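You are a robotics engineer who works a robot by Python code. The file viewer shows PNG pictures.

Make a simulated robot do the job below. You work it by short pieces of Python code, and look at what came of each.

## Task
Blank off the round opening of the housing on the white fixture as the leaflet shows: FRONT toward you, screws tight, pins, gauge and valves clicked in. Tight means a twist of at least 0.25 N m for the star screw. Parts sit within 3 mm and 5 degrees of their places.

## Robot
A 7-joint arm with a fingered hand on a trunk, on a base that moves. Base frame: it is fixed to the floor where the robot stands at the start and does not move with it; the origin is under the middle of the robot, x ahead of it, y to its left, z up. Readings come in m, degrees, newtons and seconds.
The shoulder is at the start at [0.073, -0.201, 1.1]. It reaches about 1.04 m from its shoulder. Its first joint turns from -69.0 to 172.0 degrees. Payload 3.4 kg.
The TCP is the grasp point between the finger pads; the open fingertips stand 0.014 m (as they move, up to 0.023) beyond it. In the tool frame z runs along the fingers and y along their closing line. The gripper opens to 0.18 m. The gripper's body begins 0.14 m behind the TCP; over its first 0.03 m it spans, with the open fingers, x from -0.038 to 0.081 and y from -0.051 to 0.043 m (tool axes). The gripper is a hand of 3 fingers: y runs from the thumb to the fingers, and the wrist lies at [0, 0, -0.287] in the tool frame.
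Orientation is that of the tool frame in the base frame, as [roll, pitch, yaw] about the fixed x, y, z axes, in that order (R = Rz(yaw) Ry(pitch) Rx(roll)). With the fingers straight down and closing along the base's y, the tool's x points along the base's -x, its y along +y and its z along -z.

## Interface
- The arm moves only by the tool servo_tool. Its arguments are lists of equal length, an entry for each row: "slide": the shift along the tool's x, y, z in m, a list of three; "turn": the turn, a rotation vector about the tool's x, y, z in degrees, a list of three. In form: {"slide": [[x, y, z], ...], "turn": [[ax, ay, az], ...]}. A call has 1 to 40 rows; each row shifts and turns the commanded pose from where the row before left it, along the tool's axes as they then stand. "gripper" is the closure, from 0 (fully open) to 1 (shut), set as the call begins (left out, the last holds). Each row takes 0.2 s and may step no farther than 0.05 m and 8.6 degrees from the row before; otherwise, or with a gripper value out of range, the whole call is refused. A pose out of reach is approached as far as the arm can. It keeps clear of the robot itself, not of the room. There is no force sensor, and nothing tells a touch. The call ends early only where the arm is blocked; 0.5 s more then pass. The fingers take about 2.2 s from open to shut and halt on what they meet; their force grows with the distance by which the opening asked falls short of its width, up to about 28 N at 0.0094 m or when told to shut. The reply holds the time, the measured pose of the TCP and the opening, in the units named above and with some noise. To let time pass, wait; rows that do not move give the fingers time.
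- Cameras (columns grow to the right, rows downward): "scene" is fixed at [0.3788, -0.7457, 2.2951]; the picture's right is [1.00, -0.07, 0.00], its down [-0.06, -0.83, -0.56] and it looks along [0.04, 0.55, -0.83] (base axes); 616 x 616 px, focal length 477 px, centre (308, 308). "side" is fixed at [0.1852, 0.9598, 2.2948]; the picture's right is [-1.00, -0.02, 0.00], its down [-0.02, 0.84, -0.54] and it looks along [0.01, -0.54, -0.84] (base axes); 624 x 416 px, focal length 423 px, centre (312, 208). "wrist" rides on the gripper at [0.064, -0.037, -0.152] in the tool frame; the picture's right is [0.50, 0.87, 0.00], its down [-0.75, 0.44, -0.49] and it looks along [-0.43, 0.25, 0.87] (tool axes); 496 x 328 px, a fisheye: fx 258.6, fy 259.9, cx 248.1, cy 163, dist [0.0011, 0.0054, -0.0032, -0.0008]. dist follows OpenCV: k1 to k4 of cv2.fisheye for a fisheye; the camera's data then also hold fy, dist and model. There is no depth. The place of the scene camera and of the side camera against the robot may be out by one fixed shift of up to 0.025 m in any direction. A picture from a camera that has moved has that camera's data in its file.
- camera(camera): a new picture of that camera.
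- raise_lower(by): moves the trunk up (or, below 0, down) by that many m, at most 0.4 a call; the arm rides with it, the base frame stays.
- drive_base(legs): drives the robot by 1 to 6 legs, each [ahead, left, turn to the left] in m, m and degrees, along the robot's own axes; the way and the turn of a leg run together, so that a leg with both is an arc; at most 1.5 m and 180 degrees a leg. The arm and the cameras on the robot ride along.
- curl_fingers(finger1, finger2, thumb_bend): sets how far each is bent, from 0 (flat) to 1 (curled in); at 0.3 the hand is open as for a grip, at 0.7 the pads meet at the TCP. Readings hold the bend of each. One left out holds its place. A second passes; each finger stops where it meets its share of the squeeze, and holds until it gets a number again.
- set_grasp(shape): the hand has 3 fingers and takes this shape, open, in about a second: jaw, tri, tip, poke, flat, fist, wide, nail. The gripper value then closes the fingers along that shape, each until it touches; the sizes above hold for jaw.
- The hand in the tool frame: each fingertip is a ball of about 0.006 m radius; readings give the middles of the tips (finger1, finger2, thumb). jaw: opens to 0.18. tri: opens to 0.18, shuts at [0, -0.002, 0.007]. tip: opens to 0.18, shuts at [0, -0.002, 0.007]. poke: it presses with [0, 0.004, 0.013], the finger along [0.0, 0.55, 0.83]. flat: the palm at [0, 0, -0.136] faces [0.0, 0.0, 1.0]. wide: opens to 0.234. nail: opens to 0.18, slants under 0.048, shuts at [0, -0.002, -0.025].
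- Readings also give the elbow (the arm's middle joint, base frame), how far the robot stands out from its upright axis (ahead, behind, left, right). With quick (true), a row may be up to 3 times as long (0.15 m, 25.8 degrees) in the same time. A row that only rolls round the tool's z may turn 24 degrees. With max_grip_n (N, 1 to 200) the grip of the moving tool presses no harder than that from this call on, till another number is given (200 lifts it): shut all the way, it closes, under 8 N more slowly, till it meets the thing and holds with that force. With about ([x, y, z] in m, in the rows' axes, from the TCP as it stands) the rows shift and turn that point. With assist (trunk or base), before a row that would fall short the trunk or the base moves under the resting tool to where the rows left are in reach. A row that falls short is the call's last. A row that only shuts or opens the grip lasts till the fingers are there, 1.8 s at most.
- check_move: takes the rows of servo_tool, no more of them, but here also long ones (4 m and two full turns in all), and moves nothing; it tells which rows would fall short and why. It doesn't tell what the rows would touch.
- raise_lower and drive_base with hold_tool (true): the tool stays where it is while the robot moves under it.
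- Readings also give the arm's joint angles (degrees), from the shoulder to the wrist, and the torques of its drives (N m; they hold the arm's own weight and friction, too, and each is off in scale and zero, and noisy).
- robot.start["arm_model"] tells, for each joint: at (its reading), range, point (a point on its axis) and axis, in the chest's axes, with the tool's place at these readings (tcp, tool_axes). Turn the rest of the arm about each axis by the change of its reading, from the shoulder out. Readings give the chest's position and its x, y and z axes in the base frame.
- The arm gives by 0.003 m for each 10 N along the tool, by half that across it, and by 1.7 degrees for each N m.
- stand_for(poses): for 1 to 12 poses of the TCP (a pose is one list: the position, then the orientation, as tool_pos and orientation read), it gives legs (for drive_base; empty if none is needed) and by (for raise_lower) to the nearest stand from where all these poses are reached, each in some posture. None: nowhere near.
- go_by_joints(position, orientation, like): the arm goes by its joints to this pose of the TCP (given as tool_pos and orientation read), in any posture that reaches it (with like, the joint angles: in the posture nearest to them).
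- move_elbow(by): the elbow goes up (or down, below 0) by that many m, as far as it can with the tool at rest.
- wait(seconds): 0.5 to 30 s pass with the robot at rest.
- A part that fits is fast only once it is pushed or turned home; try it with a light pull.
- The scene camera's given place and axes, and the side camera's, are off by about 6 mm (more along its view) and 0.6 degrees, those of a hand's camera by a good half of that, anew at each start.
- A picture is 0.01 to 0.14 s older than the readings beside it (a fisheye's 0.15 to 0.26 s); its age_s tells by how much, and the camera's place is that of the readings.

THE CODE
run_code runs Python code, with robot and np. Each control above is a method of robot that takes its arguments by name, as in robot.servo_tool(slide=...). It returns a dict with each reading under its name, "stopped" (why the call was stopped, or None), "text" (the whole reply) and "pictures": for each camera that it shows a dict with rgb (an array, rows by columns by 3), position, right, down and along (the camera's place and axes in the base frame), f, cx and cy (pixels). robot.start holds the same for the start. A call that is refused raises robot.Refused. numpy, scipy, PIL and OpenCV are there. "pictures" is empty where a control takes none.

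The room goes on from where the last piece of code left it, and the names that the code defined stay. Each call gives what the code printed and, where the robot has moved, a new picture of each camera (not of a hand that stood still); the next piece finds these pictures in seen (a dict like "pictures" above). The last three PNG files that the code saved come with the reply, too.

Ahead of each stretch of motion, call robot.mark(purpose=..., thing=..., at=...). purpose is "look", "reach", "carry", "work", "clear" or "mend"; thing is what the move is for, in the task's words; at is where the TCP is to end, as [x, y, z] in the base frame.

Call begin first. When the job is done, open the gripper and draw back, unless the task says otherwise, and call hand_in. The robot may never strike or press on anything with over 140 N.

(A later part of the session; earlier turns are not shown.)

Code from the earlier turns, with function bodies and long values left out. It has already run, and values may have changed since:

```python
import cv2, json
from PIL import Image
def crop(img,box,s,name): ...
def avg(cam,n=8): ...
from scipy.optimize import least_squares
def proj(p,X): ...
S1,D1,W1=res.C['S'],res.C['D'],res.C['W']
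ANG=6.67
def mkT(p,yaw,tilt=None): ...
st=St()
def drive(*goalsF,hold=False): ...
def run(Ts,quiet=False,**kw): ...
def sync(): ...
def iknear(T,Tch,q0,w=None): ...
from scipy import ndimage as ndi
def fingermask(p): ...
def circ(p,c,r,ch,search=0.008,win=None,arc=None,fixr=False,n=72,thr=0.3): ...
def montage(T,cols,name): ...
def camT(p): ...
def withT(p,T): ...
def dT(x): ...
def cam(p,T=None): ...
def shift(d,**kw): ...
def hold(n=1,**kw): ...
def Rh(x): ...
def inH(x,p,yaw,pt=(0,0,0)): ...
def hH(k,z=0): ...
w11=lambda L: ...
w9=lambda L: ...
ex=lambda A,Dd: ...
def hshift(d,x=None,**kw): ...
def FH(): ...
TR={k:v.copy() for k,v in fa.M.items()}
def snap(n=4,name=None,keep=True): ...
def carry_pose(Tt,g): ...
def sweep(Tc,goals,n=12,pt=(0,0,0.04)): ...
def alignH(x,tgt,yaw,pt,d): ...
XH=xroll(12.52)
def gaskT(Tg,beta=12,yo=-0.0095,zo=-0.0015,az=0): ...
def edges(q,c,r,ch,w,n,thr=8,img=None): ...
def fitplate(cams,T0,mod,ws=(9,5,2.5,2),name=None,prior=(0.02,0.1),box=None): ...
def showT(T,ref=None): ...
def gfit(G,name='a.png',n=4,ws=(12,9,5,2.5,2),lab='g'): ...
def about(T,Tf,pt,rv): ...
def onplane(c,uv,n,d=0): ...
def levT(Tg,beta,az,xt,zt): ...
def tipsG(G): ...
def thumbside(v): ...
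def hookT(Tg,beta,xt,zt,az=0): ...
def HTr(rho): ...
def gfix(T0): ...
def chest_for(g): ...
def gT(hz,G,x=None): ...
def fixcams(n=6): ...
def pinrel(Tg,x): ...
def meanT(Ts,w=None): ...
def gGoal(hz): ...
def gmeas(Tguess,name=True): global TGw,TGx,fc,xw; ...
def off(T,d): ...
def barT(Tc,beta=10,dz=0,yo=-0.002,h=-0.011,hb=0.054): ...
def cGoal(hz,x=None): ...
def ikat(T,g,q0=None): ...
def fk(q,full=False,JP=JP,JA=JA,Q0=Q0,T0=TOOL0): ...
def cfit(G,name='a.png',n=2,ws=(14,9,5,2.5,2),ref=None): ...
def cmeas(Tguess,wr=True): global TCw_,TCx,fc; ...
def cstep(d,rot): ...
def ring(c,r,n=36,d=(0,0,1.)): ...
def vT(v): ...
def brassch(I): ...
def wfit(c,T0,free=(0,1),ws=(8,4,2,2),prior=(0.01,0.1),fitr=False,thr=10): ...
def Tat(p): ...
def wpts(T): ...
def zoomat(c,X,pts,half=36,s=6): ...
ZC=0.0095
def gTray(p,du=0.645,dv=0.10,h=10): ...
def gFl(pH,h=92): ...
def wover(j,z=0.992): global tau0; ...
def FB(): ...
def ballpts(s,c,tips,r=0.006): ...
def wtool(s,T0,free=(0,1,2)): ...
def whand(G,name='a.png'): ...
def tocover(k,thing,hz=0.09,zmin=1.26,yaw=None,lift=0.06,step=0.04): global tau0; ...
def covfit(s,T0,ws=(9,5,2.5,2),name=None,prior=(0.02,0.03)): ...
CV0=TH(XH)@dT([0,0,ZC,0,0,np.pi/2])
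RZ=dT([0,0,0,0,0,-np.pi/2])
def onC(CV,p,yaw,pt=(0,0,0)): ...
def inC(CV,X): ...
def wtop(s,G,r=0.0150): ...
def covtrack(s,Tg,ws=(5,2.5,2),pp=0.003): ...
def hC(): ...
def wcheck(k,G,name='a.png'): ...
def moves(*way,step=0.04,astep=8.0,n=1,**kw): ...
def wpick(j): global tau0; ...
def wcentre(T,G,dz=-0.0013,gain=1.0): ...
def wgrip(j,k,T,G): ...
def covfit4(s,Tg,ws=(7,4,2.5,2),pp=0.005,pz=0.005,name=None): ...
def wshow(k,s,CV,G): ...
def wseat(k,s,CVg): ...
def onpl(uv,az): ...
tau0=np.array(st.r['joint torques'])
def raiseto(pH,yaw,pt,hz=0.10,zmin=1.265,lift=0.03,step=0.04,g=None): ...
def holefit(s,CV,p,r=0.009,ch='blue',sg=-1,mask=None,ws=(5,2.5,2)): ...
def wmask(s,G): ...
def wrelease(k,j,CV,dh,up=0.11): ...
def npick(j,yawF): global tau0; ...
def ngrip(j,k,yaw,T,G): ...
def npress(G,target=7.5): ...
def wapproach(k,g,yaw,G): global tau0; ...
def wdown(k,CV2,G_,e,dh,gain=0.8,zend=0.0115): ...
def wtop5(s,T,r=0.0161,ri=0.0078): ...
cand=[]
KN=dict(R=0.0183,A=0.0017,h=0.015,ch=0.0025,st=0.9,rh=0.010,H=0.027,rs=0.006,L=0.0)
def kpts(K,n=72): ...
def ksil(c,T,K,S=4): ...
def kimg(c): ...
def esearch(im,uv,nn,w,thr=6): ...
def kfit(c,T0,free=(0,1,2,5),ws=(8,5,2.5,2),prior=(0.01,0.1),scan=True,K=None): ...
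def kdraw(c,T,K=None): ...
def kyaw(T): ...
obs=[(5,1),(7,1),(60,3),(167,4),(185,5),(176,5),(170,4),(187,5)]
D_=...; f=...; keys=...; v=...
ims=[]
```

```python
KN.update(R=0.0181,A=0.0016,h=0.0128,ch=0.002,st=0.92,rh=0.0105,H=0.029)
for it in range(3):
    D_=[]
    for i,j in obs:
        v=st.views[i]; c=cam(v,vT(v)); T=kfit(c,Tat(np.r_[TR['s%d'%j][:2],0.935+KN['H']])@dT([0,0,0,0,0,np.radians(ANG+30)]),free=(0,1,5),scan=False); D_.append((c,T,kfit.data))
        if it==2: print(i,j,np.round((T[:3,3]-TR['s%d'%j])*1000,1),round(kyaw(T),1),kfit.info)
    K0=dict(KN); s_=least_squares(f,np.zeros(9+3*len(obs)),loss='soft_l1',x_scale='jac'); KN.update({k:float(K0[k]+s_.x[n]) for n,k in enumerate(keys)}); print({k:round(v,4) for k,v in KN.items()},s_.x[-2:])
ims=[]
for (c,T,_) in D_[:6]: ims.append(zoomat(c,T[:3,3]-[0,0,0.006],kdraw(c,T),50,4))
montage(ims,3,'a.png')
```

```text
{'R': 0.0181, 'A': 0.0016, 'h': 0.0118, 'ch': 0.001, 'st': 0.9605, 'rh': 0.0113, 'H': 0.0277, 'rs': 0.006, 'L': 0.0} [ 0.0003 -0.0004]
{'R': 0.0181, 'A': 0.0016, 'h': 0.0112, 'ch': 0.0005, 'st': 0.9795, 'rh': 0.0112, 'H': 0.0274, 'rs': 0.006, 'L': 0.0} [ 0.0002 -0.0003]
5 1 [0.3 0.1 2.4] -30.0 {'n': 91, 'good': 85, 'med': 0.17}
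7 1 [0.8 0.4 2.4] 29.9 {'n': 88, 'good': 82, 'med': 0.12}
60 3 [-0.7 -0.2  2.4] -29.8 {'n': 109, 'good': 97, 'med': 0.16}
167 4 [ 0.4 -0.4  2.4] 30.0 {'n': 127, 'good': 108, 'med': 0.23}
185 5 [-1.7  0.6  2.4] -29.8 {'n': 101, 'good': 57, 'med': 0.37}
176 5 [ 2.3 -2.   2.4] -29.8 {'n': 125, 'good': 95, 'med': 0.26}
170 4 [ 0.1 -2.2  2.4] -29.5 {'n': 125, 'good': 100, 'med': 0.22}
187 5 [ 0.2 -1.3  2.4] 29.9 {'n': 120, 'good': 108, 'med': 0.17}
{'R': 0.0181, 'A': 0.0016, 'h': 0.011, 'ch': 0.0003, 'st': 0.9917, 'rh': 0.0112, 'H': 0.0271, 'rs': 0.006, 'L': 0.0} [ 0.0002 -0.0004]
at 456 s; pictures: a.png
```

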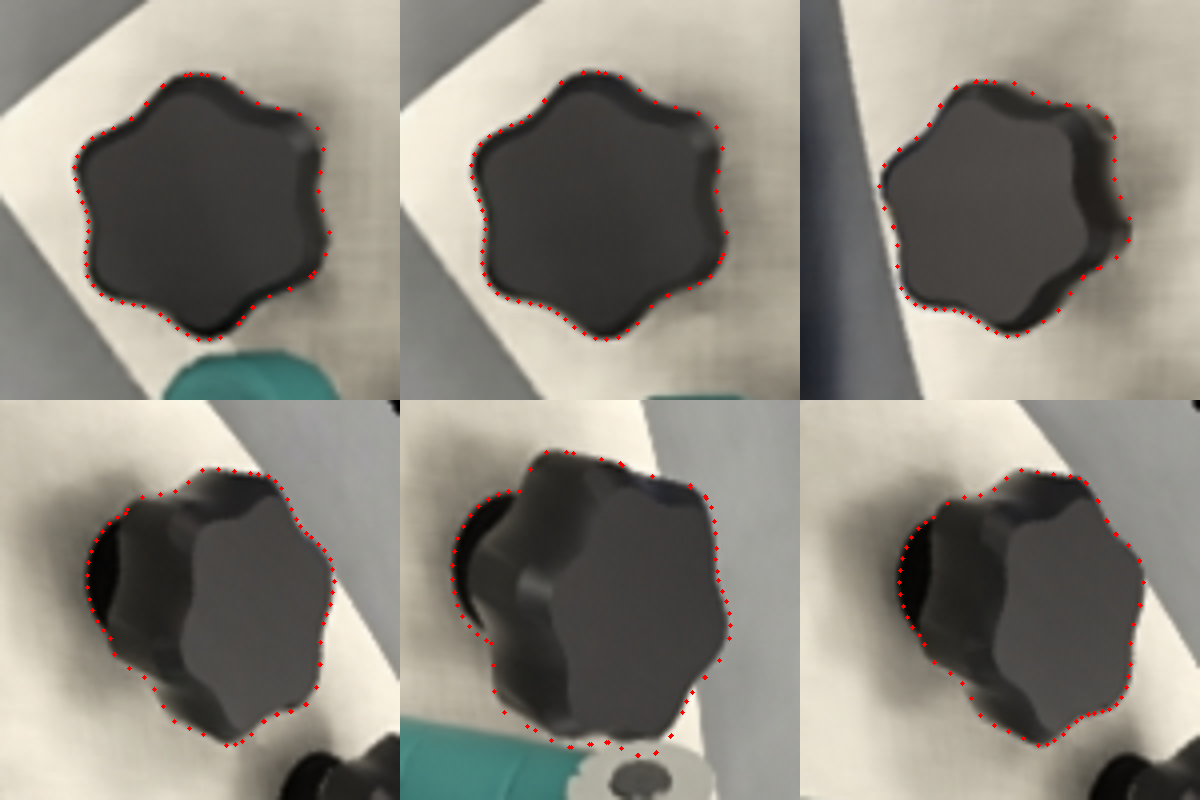

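```python
KN.update(R=0.0181,A=0.0016,h=0.011,ch=0.0001,st=0.999,rh=0.0110,H=0.027)
def KT0(j): return Tat(np.r_[TR['s%d'%j][:2],0.962])@dT([0,0,0,0,0,np.radians(ANG+30)])
def ktool(s,T0,free=(0,1,2,5),scan=False,**kw):
    T=kfit(cam(s),T0,free=free,scan=scan,**kw); return T,np.linalg.inv(s['T'])@T
def kphase(G):
    "turn of the knob's grooves from the fingers, degrees, + = knob is clockwise (seen from the hand) of them"
    return (np.degrees(np.arctan2(G[1,0],G[0,0]))+30)%60-30
def sover(j,yawF=30):
    global tau0
    p=TR['s%d'%j]; yw=yawF+ANG; robot.mark(purpose='reach',thing='star screw %d'%j,at=[round(p[0],3),round(p[1],3),0.963])
    if st.r['shape']!='jaw': st.r=robot.set_grasp(shape='jaw')
    drive(gTray(p)); sync(); x,y=p[0]+0.0008,p[1]-0.0004
    moves(mkT([x,y,1.05],yw),mkT([x,y,0.984],yw),gripper=0.69,max_grip_n=13,step=0.04); tau0=np.array(st.r['joint torques'])
    s=snap(3,'over s%d'%j); T,G=ktool(s,KT0(j)); print('knob vs map',np.round((T[:3,3]-KT0(j)[:3,3])*1000,1),'in tool',np.round(G[:3,3]*1000,1),'phase',round(kphase(G),1),kfit.info,st.r['joint angles'])
    Image.fromarray(zoomat(cam(s),T[:3,3],kdraw(cam(s),T),60,6)).save('a.png'); return T,G
T,G=sover(1)
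```

```text
base F [ 0.0762 -0.8866] 10.33 None
knob vs map [ 1.7 -0.1 -2.9] in tool [ 1.   0.2 24.9] phase -0.0 {'n': 129, 'good': 124, 'med': 0.17} [77.9, 38.5, -86.3, 69.8, -98.0, 83.1, -78.2]
at 464 s; pictures: scene, wrist, side, a.png
```

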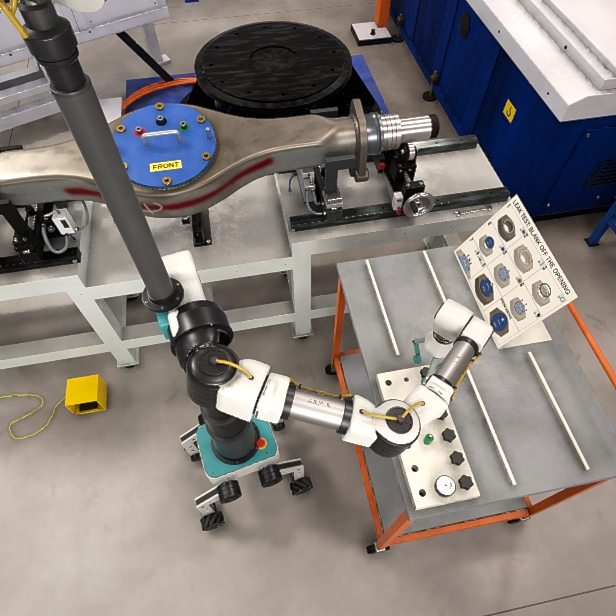

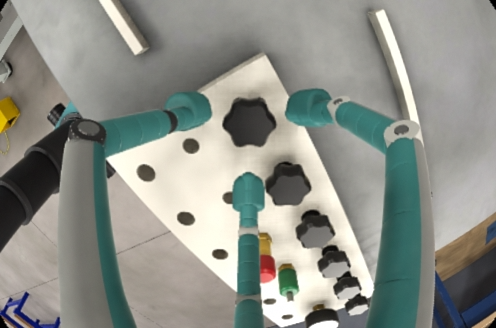

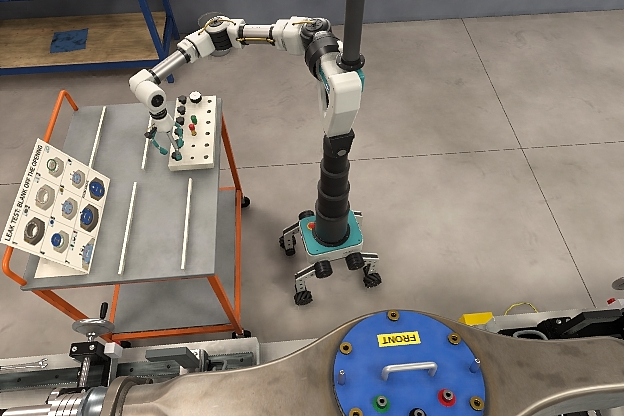

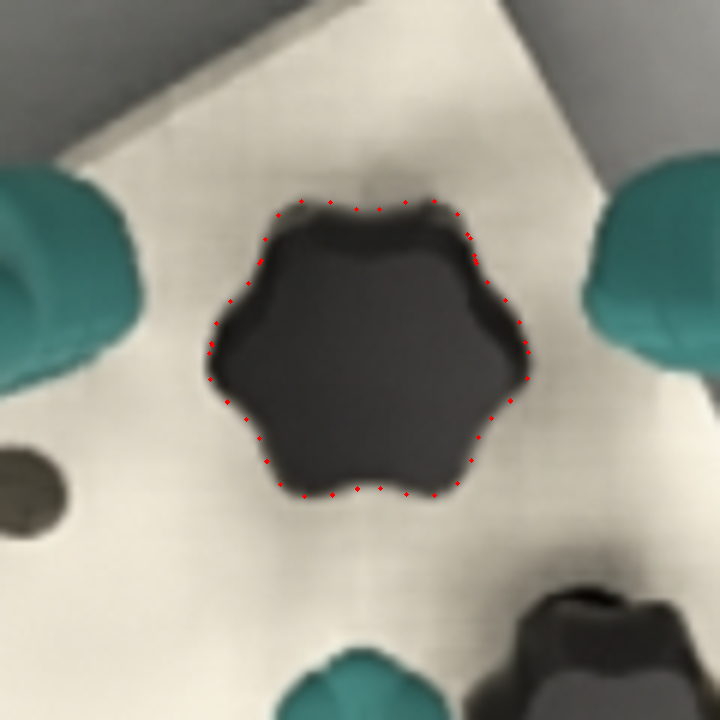

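```python
def sgrip(j,T,k):
    x,y=st.T[:2,3]+0.6*(T[:2,3]-st.T[:2,3]); T0=st.T.copy(); T0[:3,3]=[x,y,0.9625]
    run([off(T0,[0,0,dz]) for dz in (0.013,0.005,0,0)],quiet=True)
    s=snap(3,'at s%d'%j); T,G=ktool(s,T); print('at: in tool',np.round(G[:3,3]*1000,1),round(kphase(G),1),kfit.info,FB().round(1))
    if np.linalg.norm(G[:2,3])>0.0016: 
        shift(st.T[:3,:3]@np.r_[G[:2,3],0]*0.8,quiet=True); print('recentred')
    hold(2,gripper=1.0,max_grip_n=13,quiet=True); print('shut',st.r['grip_width'],st.r['fingertips'],FB().round(1))
    s=snap(3,'grip s%d'%j); T,G=ktool(s,T); print('gripped: in tool',np.round(G[:3,3]*1000,1),round(kphase(G),1),kfit.info); im1=zoomat(cam(s),T[:3,3],kdraw(cam(s),T),60,6)
    tp=np.array(st.r['fingertips']); rho=np.hypot(tp[:,0],tp[:,1])
    if rho.max()>0.027 or rho.min()<0.018: Image.fromarray(im1).save('a.png'); print('uneven'); return None
    robot.mark(purpose='carry',thing='star screw %d'%j,at=inH(XH,hH(k,ZC+0.036),0)[:3,3].round(3).tolist())
    run([off(st.T,[0,0,z]) for z in (0.005,0.014,0.026,0.04,0.058,0.075,0.085,0.085)],quiet=True); print('lifted',st.r['grip_width'],st.r['fingertips'],FB().round(1))
    s=snap(4,'s lifted'); T,G=ktool(s,s['T']@G); print('lifted: in tool',np.round(G[:3,3]*1000,1),round(kphase(G),1),kfit.info)
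    montage([im1,zoomat(cam(s),T[:3,3],kdraw(cam(s),T),60,6)],2,'a.png'); return G
GS=sgrip(1,T,9)
```

```text
at: in tool [-0.1 -2.2  3.3] 0.3 {'n': 124, 'good': 108, 'med': 0.15} [-0.4 -0.2  0.9]
recentred
shut 0.0323 [[0.0184, 0.0119, 0.0072], [-0.0189, 0.0116, 0.0063], [0.0006, -0.02, 0.0059]] [-0.2  0.4 -1.6]
gripped: in tool [-0.8  1.4  0.5] -0.1 {'n': 70, 'good': 63, 'med': 0.11}
lifted 0.0326 [[0.0172, 0.0114, 0.0053], [-0.0183, 0.0113, 0.0069], [0.0006, -0.02, 0.0059]] [ 0.2  0.3 -1.8]
lifted: in tool [-0.8  0.9  0.4] -0.1 {'n': 56, 'good': 54, 'med': 0.08}
at 469 s; pictures: scene, wrist, side, a.png
```

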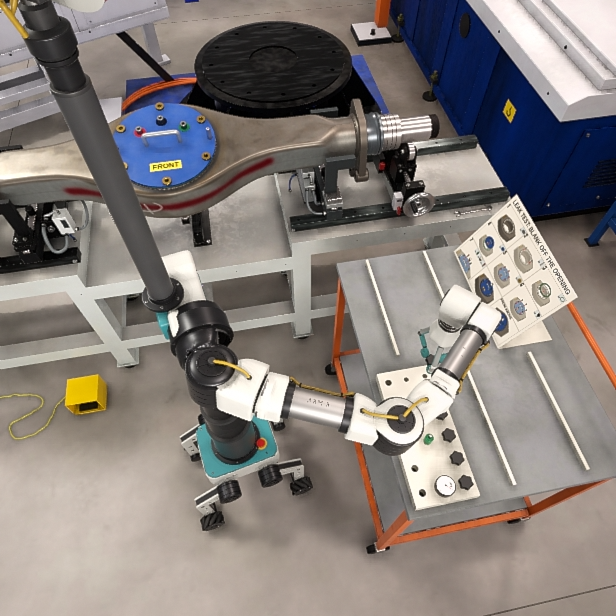

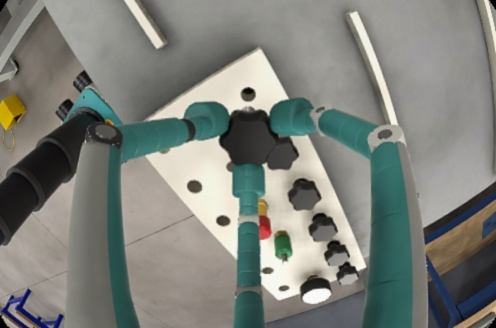

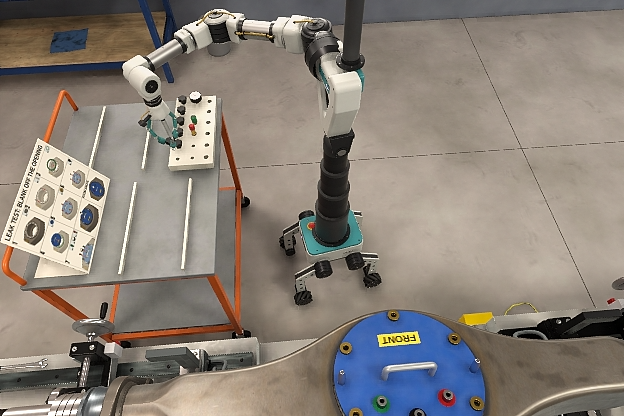

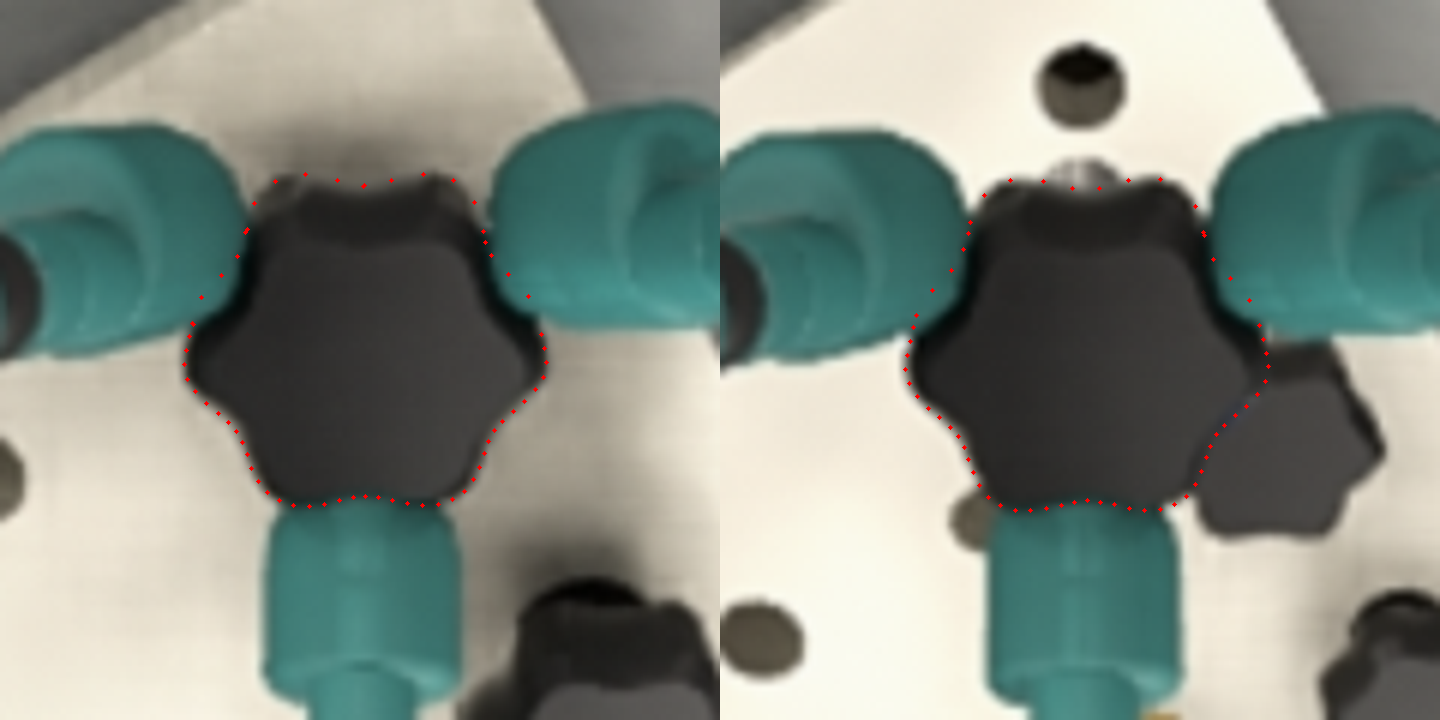

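```python
s=st.views[-1]; c=cam(s); T=s['T']@GS
ims=[]
for L in (0.050,0.054,0.058):
    ims.append(zoomat(c,(T@[0,0,-0.054,1])[:3],ring([0,0,-L],0.006,24)@T[:3,:3].T+T[:3,3],18,14))
montage(ims,3,'a.png')
d=withT(avg('side',12),camT(D1)); s2=withT(avg('scene',12),camT(S1)); Ts_=off(T,np.array([-0.005,-0.0015,-0.0025]))
P=np.array([[0,0,-z] for z in (0,0.011,0.027,0.04,0.05,0.06)])@Ts_[:3,:3].T+Ts_[:3,3]
montage([zoomat(d,P[2],P,22,16),zoomat(s2,P[2],P,22,16)],2,'b.png')
o_=circ(c,np.r_[TR['s1'][:2],0.935],0.007,'dark',search=0.004); print(o_['c'],o_['r'])
```

```text
[ 0.7669 -0.1522  0.935 ] 0.007650827610260013
at 469 s; pictures: a.png, b.png
```

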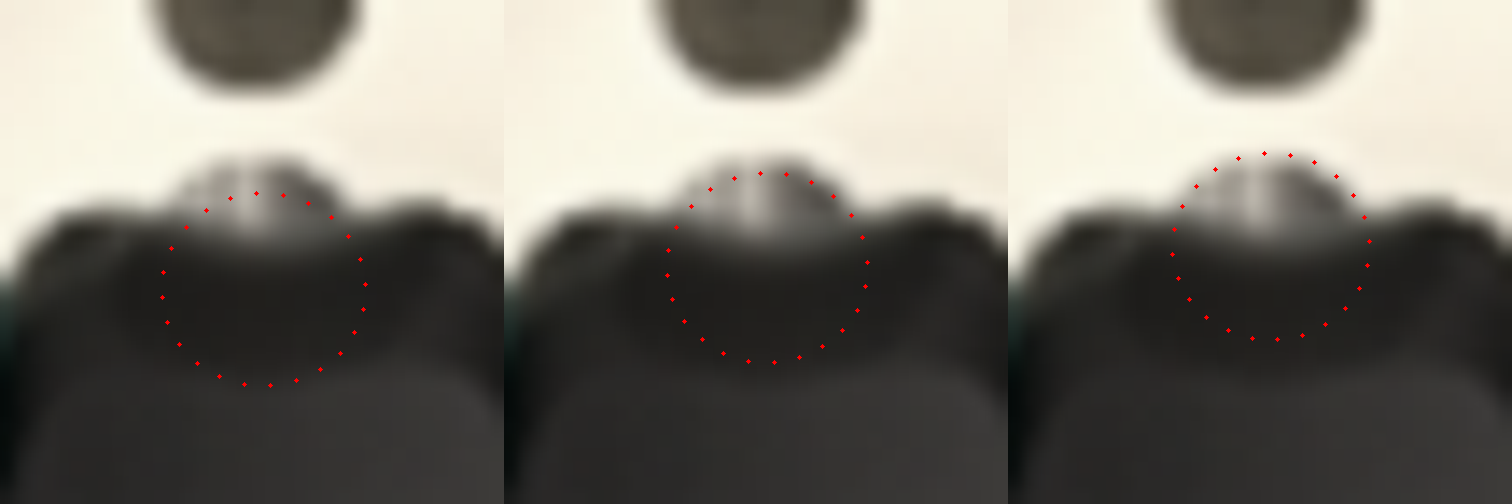

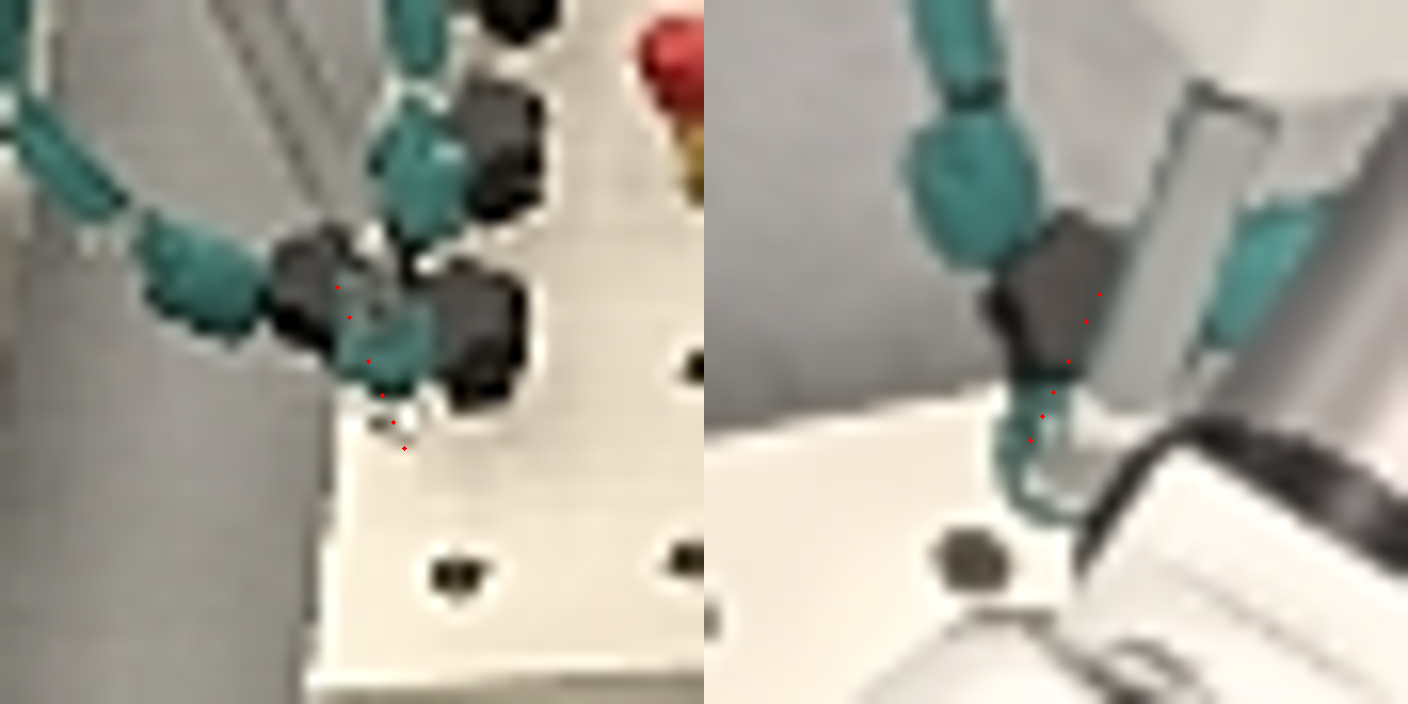

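```python
SL=0.056
def yaw_for(pH,g,q7,pt):
    y=195.
    for it in range(3):
        qq,e=iknear(inH(XH,pH,y,pt),chest_for(g),[95,30,-88,66,-94,88,q7]); y+=qq[6]-q7
    return y
def smask(s,G,L=None):
    c=cam(s); T=s['T']@G; m=np.zeros(s['rgb'].shape[:2],np.uint8)
    for P in (kpts(KN)[:5].reshape(-1,3),np.vstack([ring([0,0,-0.027],0.006,24),ring([0,0,-(L or SL)],0.006,24)])):
        cv2.fillConvexPoly(m,cv2.convexHull(np.round(proj(c,P@T[:3,:3].T+T[:3,3])).astype(np.int32)),1)
    return ndi.binary_dilation(m>0,iterations=2)
def washfit(s,CV,k,mask,r=0.0164,ws=(5,2.5,2)):
    "a seated washer's top face, partly hidden: its shift from the model"
    c=cam(s); im=brassch(c['rgb']); im[fingermask(c)|mask]=np.nan; q=withT(c,np.linalg.inv(CV@RZ)@camT(c)); p=hH(k,0.008)
    for w in ws:
        P,E,N=edges(q,p,r,None,w,90,thr=10,img=im)
        if len(P)<8: washfit.info='few'; return None
        s_=least_squares(lambda x:np.r_[((proj(q,p+(P-p)*(1+x[2])+[x[0],x[1],0])-E)*N).sum(1)/0.25,x[2]/0.01],np.zeros(3),loss='cauchy',x_scale=[1e-3,1e-3,.05]); p=p+[s_.x[0],s_.x[1],0]
    washfit.info=dict(n=len(P),r=round(float(r*(1+s_.x[2])*1000),2),med=round(float(np.median(np.abs(s_.fun)))*.25,2)); return p-hH(k,0.008)
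def sshow(s,CV,k,dw,G,half=50,sc=7):
    c=cam(s); T=s['T']@G; Tw=CV@RZ@Tat(hH(k,0.008)+dw)
    P=np.vstack([ring([0,0,0],0.016,36)@Tw[:3,:3].T+Tw[:3,3],ring([0,0,0],0.0075,18)@Tw[:3,:3].T+Tw[:3,3],ring([0,0,-SL],0.006,14)@T[:3,:3].T+T[:3,3]])
    return zoomat(c,(T@[0,0,-SL,1])[:3],P,half,sc)
CVR=CV0@dT([0,0,0,0,0,np.radians(0.1)]); covfit4.skip=[0,1,3,5,6,7,9,11]
def scarry(k,G):
    global tau0
    tip=(G@[0,0,-SL,1])[:3]; g=gFl(hH(k,ZC)); yaw=yaw_for(hH(k,ZC),g,-158,tip); print('yaw',round(yaw,1))
    raiseto(hH(k,ZC),yaw,tip,hz=0.075,lift=0.02,g=g); print(st.r['grip_width'],st.r['fingertips'],st.r['joint angles']); sw=sweep(st.T,[g],8,pt=tip)
    if sw[:,3].max()>-0.28 or sw[:,4].max()>0.51: print(sw); return None
    drive(g); sync(); moves(onC(CVR,hH(k,0.008+0.045),yaw,tip),step=0.025); tau0=np.array(st.r['joint torques'])
    s=snap(3,'s high'); CV1=covfit4(s,CVR,pz=0.0003); T,G=ktool(s,s['T']@G); print('knob in tool',np.round(G[:3,3]*1000,1),round(kphase(G),1),kfit.info,st.r['joint angles'])
    dw=washfit(s,CV1,k,smask(s,G)); print('washer vs model',None if dw is None else np.round(dw*1000,1),washfit.info)
    Image.fromarray(sshow(s,CV1,k,dw if dw is not None else 0,G)).save('a.png'); return CV1,G,dw,yaw
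o=scarry(9,GS)
```

```text
yaw 196.6
0.0314 [[0.017, 0.0112, 0.0061], [-0.0197, 0.0096, 0.0074], [-0.0006, -0.0209, 0.0072]] [104.9, 31.5, -80.2, 68.7, -92.7, 101.1, -157.8]
base F [-0.1201 -0.8848] 91.83 None
  cover [-1.7  3.6  1.4] turn 0.1 n [178] med 0.18
knob in tool [-1.   0.6  0.3] -0.0 {'n': 67, 'good': 56, 'med': 0.09} [98.7, 32.5, -81.9, 70.3, -95.7, 94.6, -157.5]
washer vs model [-0.5  0.3  0. ] {'n': 63, 'r': 16.41, 'med': 0.06}
at 479 s; pictures: scene, wrist, side, a.png
```

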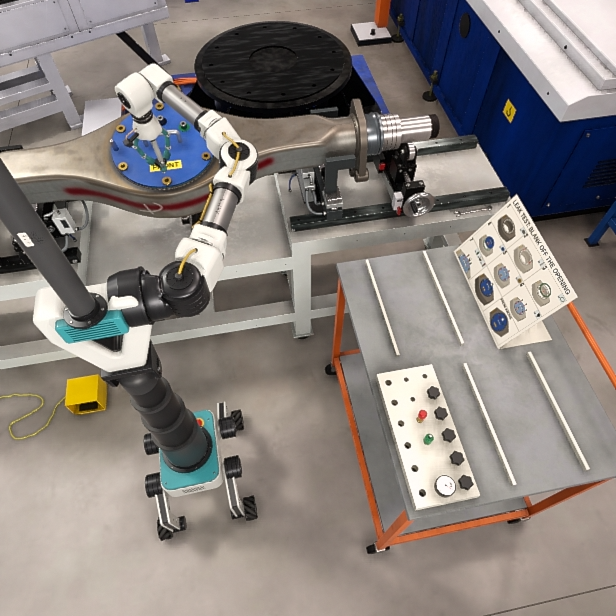

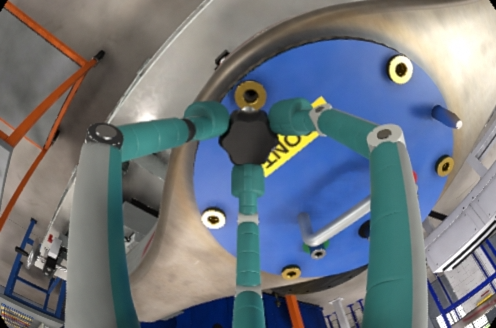

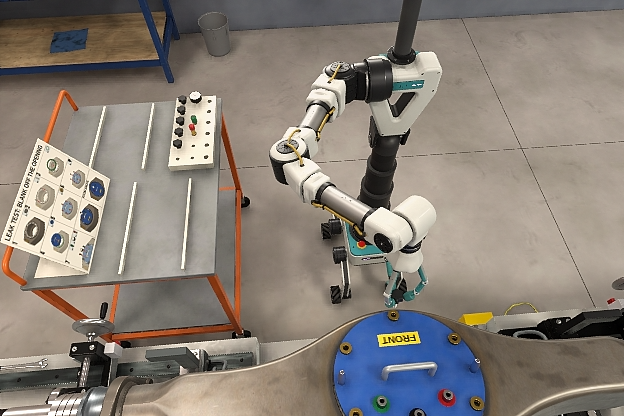

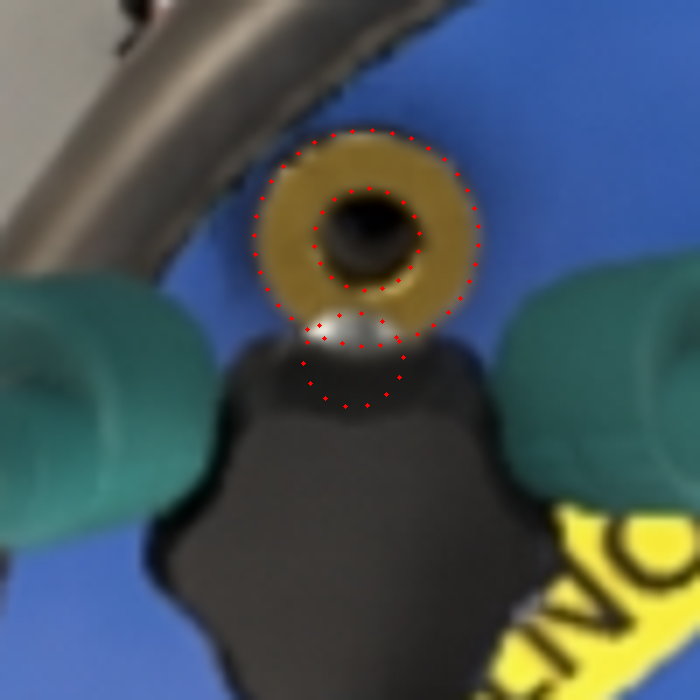

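```python
def slow(k,CV1,G,dw,yaw,hz=0.004):
    global tau0
    tip=(G@[0,0,-SL,1])[:3]; CVm=CV1.copy(); CVm[:3,3]=0.8*CV1[:3,3]+0.2*CVR[:3,3]
    moves(onC(CVm,hH(k,0.008+0.02)+dw,yaw,tip),onC(CVm,hH(k,0.008+hz)+dw,yaw,tip),step=0.015); print('F',FH().round(1)); tau0=np.array(st.r['joint torques'])
    return smeas(k,CV1,G,dw)
def smeas(k,CV1,G,dw,name='a.png'):
    s=snap(3,'s low'); CV2=covfit4(s,CV1,pp=0.003,pz=0.0003); T,G=ktool(s,s['T']@G); d2=washfit(s,CV2,k,smask(s,G)); tip=(G@[0,0,-SL,1])[:3]
    e=inC(CV2,(s['T']@np.r_[tip,1])[:3])-hH(k,0.008); print('knob',np.round(G[:3,3]*1000,1),round(kphase(G),1),'tip - bore: by rim',np.round((e-dw)*1000,1),'by washer',None if d2 is None else np.round((e-d2)*1000,1),washfit.info)
    if d2 is None or washfit.info['n']<15: d2=dw
    Image.fromarray(sshow(s,CV2,k,d2,G,40,9)).save(name); return CV2,G,d2,e-d2
yaw=o[3]; o=slow(9,*o)
```

```text
F [-0.7  0.2 -1.7]
  cover [-2.9 -0.1 -0. ] turn 0.1 n [177] med 0.13
knob [-1.   0.6  0.4] 0.1 tip - bore: by rim [-3.   1.6  5. ] by washer [-2.7  1.8  5. ] {'n': 33, 'r': 16.41, 'med': 0.1}
at 480 s; pictures: scene, wrist, side, a.png
```

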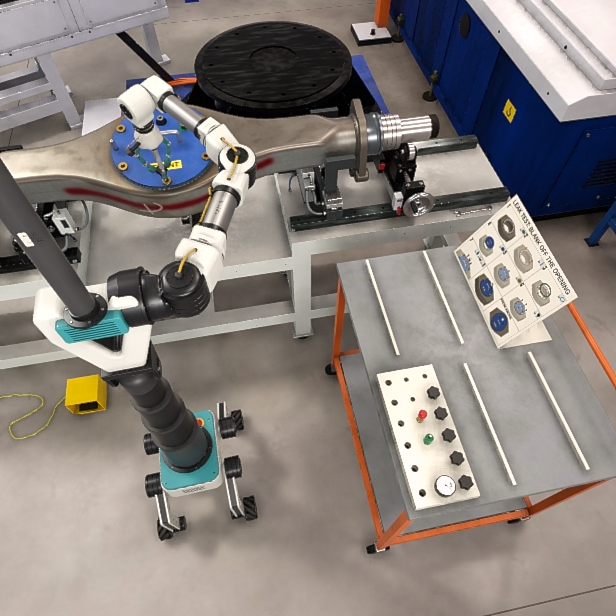

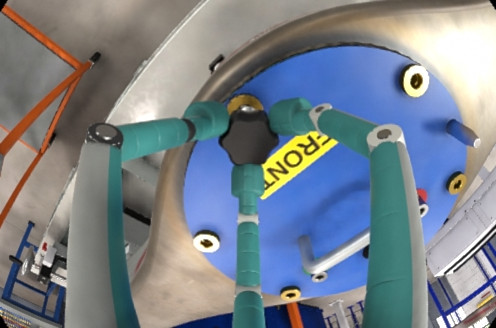

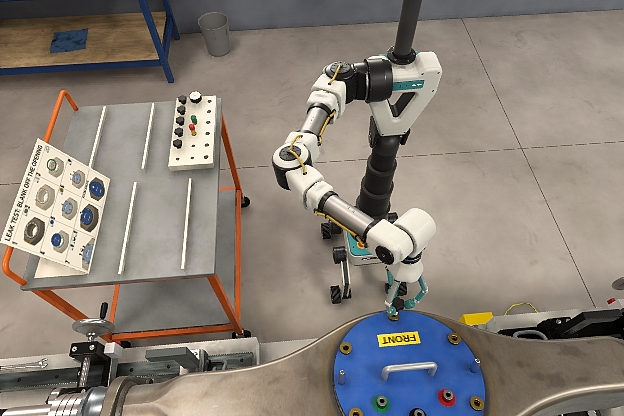

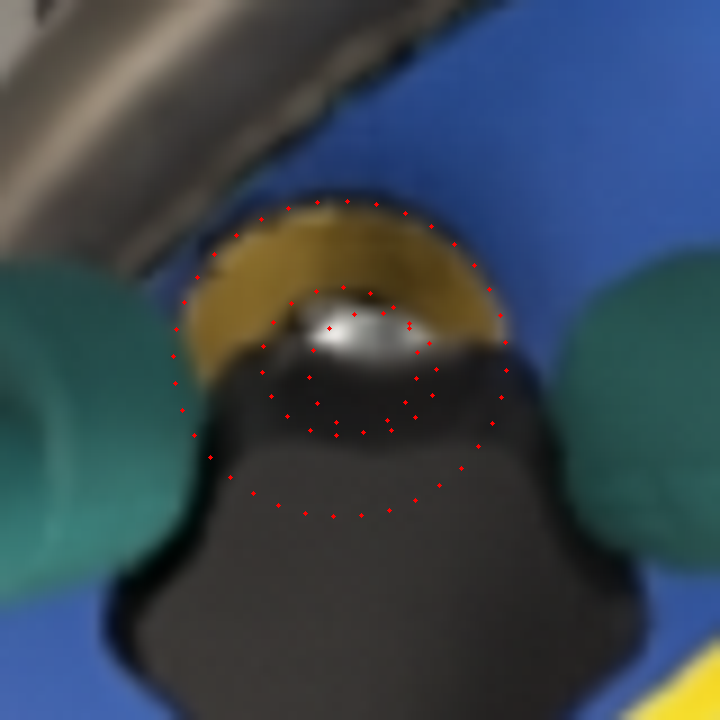

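```python
e=o[3]; T0=st.T.copy(); R_=Rh(XH); d=-np.r_[e[:2],0]
run([off(T0,R_@(d+[0,0,-0.001])),off(T0,R_@(d+[0,0,-0.003])),off(T0,R_@(d+[0,0,-0.003]))],quiet=True); print(FH().round(1))
o=smeas(9,*o[:3])
```

```text
[ 0.1  0.1 -0.1]
  cover [-2.5  0.4  0.5] turn 0.1 n [180] med 0.08
knob [-0.9  0.9  0.5] 0.1 tip - bore: by rim [ 0.2 -0.3  1.4] by washer [ 0.6 -0.4  1.4] {'n': 36, 'r': 16.34, 'med': 0.09}
at 481 s; pictures: scene, wrist, side, a.png
```

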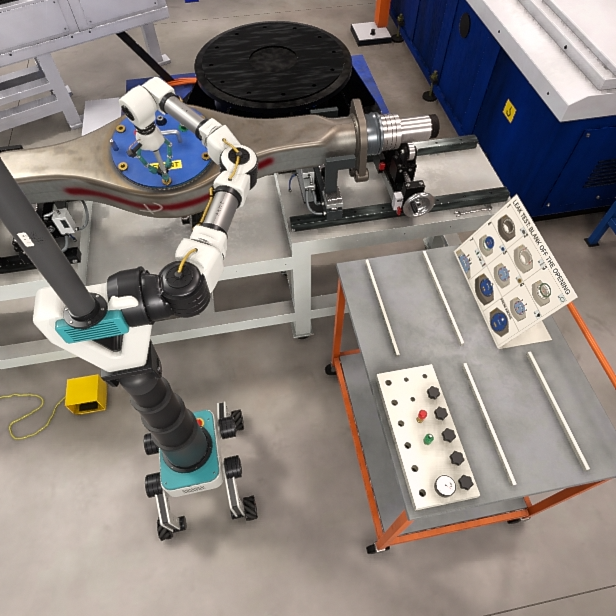

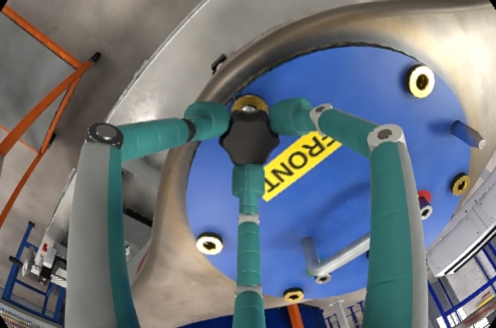

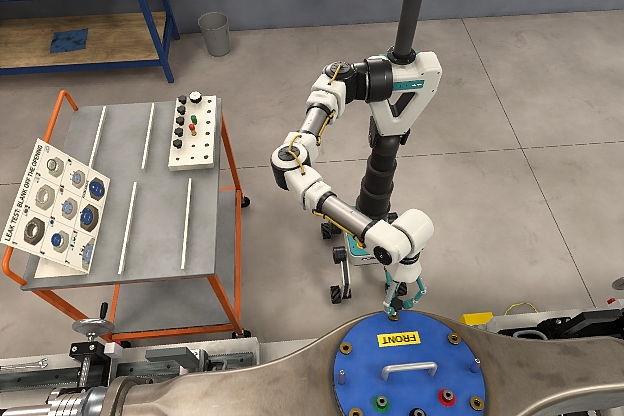

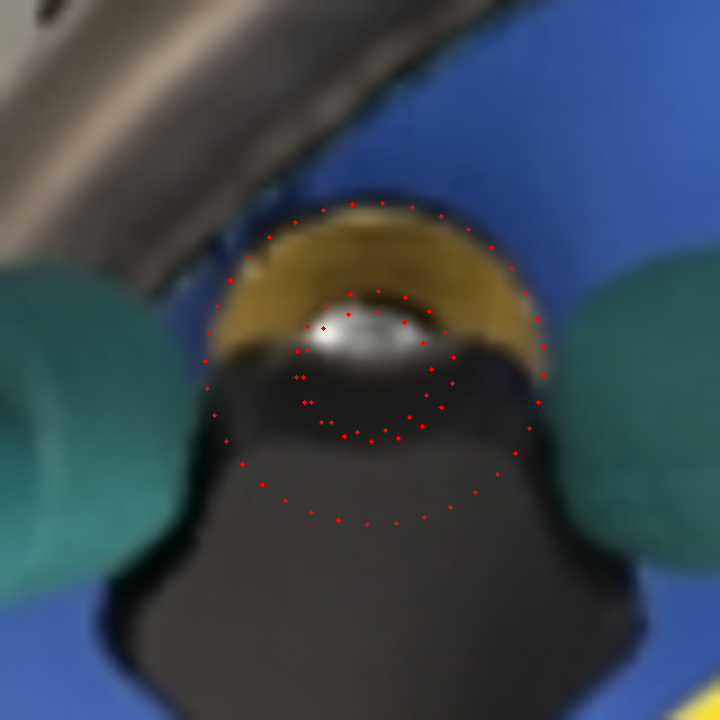

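```python
CVs=o[0]; GS=o[1]; dw=o[2]
def gap(): return (inC(CVs,(st.T@GS@[0,0,-0.027,1])[:3])[2]-0.008)*1000
hshift([-0.0004,0.0003,-0.005],quiet=True); print(round(gap(),1),FH().round(1))
for i in range(8):
    if FH()[2]>3.5: break
    hshift([0,0,-0.004],quiet=True); print(round(gap(),1),FH().round(1),st.r['fingertips'],st.r['joint torques'][6])
def sstate(k,name=None):
    global GS
    s=snap(2,'s state'); CV2=covfit4(s,CVs,pp=0.003,pz=0.0003); T,G=ktool(s,s['T']@GS,scan=False); p=inC(CV2,T[:3,3])-hH(k,0.035)-dw
    print('  knob in tool',np.round(G[:3,3]*1000,1),'phase',round(kphase(G),1),'knob vs home',np.round(p*1000,1),kfit.info)
    if name: Image.fromarray(zoomat(cam(s),T[:3,3],kdraw(cam(s),T),60,6)).save(name)
    return CV2,G,p
o2=sstate(9,'a.png')
```

```text
25.4 [0.8 0.6 0.8]
21.4 [-0.1  0.8  2.6] [[0.0074, 0.0053, 0.0073], [-0.0063, 0.0026, 0.0076], [-0.0004, -0.0079, 0.0063]] 0.02
17.4 [ 0.4  3.6 11.3] [[-0.0043, 0.0046, 0.0038], [-0.0072, -0.0006, 0.0074], [0.0001, -0.0012, 0.0045]] 0.03
  cover [-3.6 -0.5 -5.4] turn 0.1 n [170] med 0.3
  knob in tool [  7.1  -6.3 -30.9] phase -21.8 knob vs home [-6.1 -8.1 54.7] {'n': 22, 'good': 13, 'med': 0.32}
at 485 s; pictures: scene, wrist, side, a.png
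```

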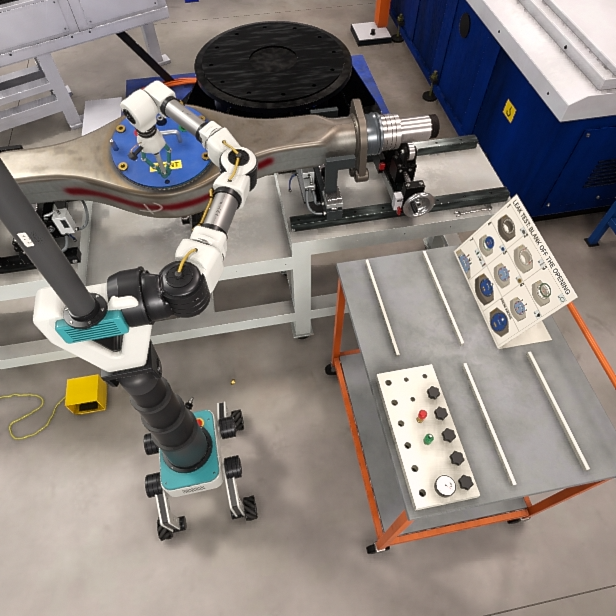

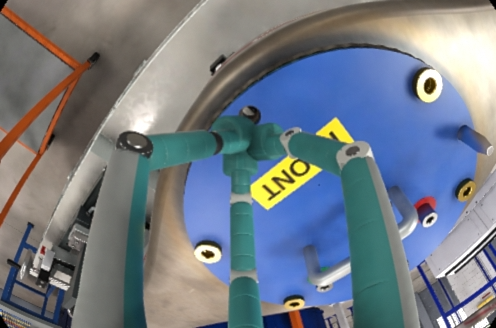

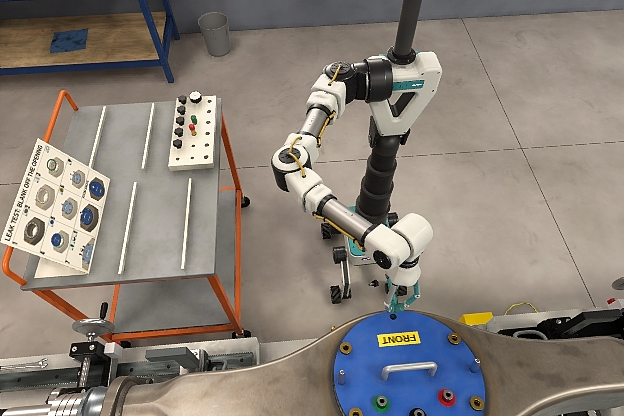

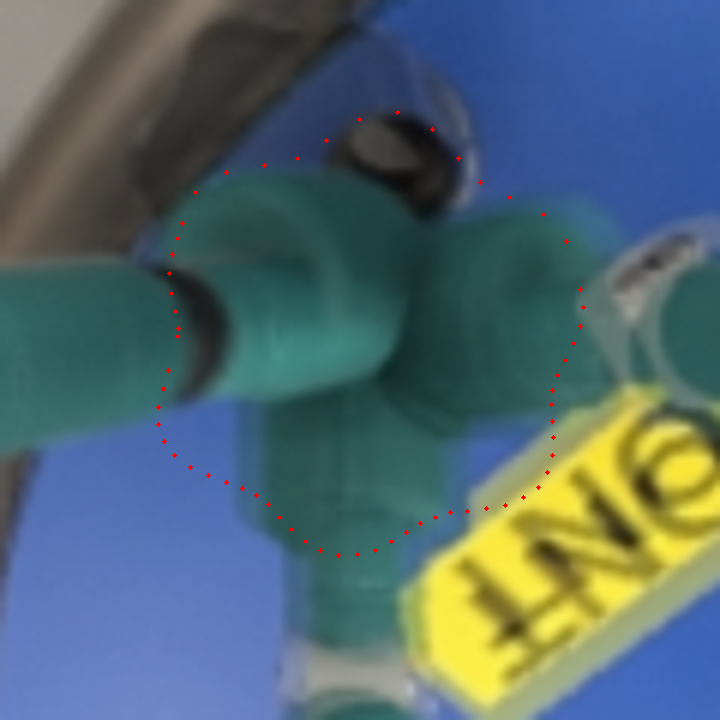

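```python
for l in st.log[-4:]: print(l['time_s'],l['grip_width'],l['bend'],l['fingertips'])
st.r=robot.wait(seconds=2); print(st.r['text'])
s_=avg('scene',8); d_=avg('side',8)
crop(s_['rgb'],(130,330,290,470),8,'a.png'); crop(d_['rgb'],(290,200,450,330),8,'b.png')
```

```text
481.5 0.0321 [0.64, 0.64, 0.63] [[0.0189, 0.0111, 0.0062], [-0.0174, 0.0108, 0.007], [-0.0004, -0.0199, 0.0062]]
482.4 0.0317 [0.64, 0.66, 0.63] [[0.0168, 0.0101, 0.0066], [-0.0153, 0.0079, 0.0053], [-0.0004, -0.0194, 0.006]]
483.4 0.0035 [0.69, 0.7, 0.69] [[0.0074, 0.0053, 0.0073], [-0.0063, 0.0026, 0.0076], [-0.0004, -0.0079, 0.0063]]
484.3 0.0 [0.72, 0.7, 0.72] [[-0.0043, 0.0046, 0.0038], [-0.0072, -0.0006, 0.0074], [0.0001, -0.0012, 0.0045]]
time_s: 490.1
tool_pos: [-0.0406, 0.5419, 1.1886]
orientation: [167.8, 3.4, -157.1]
grip_width: 0.0
shape: jaw
bend: [0.73, 0.71, 0.72]
fingertips: [[-0.0068, 0.0043, 0.004], [-0.006, -0.0028, 0.0065], [0.0004, -0.0005, 0.0054]]
joint angles: [94.4, 32.1, -83.2, 70.0, -97.8, 90.0, -157.4]
joint torques: [29.87, -1.08, 10.2, -0.01, 0.51, -0.21, 0.07]
elbow: [0.242, 0.2563, 1.4195]
trunk travel left (down, up): [-0.497, 0.045]
robot x, y, heading: [-0.0815, -0.157, 98.5]
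stands out: [0.716, 0.282, 0.264, 0.461]
chest position: [-0.0752, -0.1495, 1.3923]
chest axes: [[-0.1466, 0.9892, -0.0048], [-0.9892, -0.1466, 0.0038], [0.003, 0.0053, 1.0]]
at 494 s; pictures: scene, wrist, side, a.png, b.png
```

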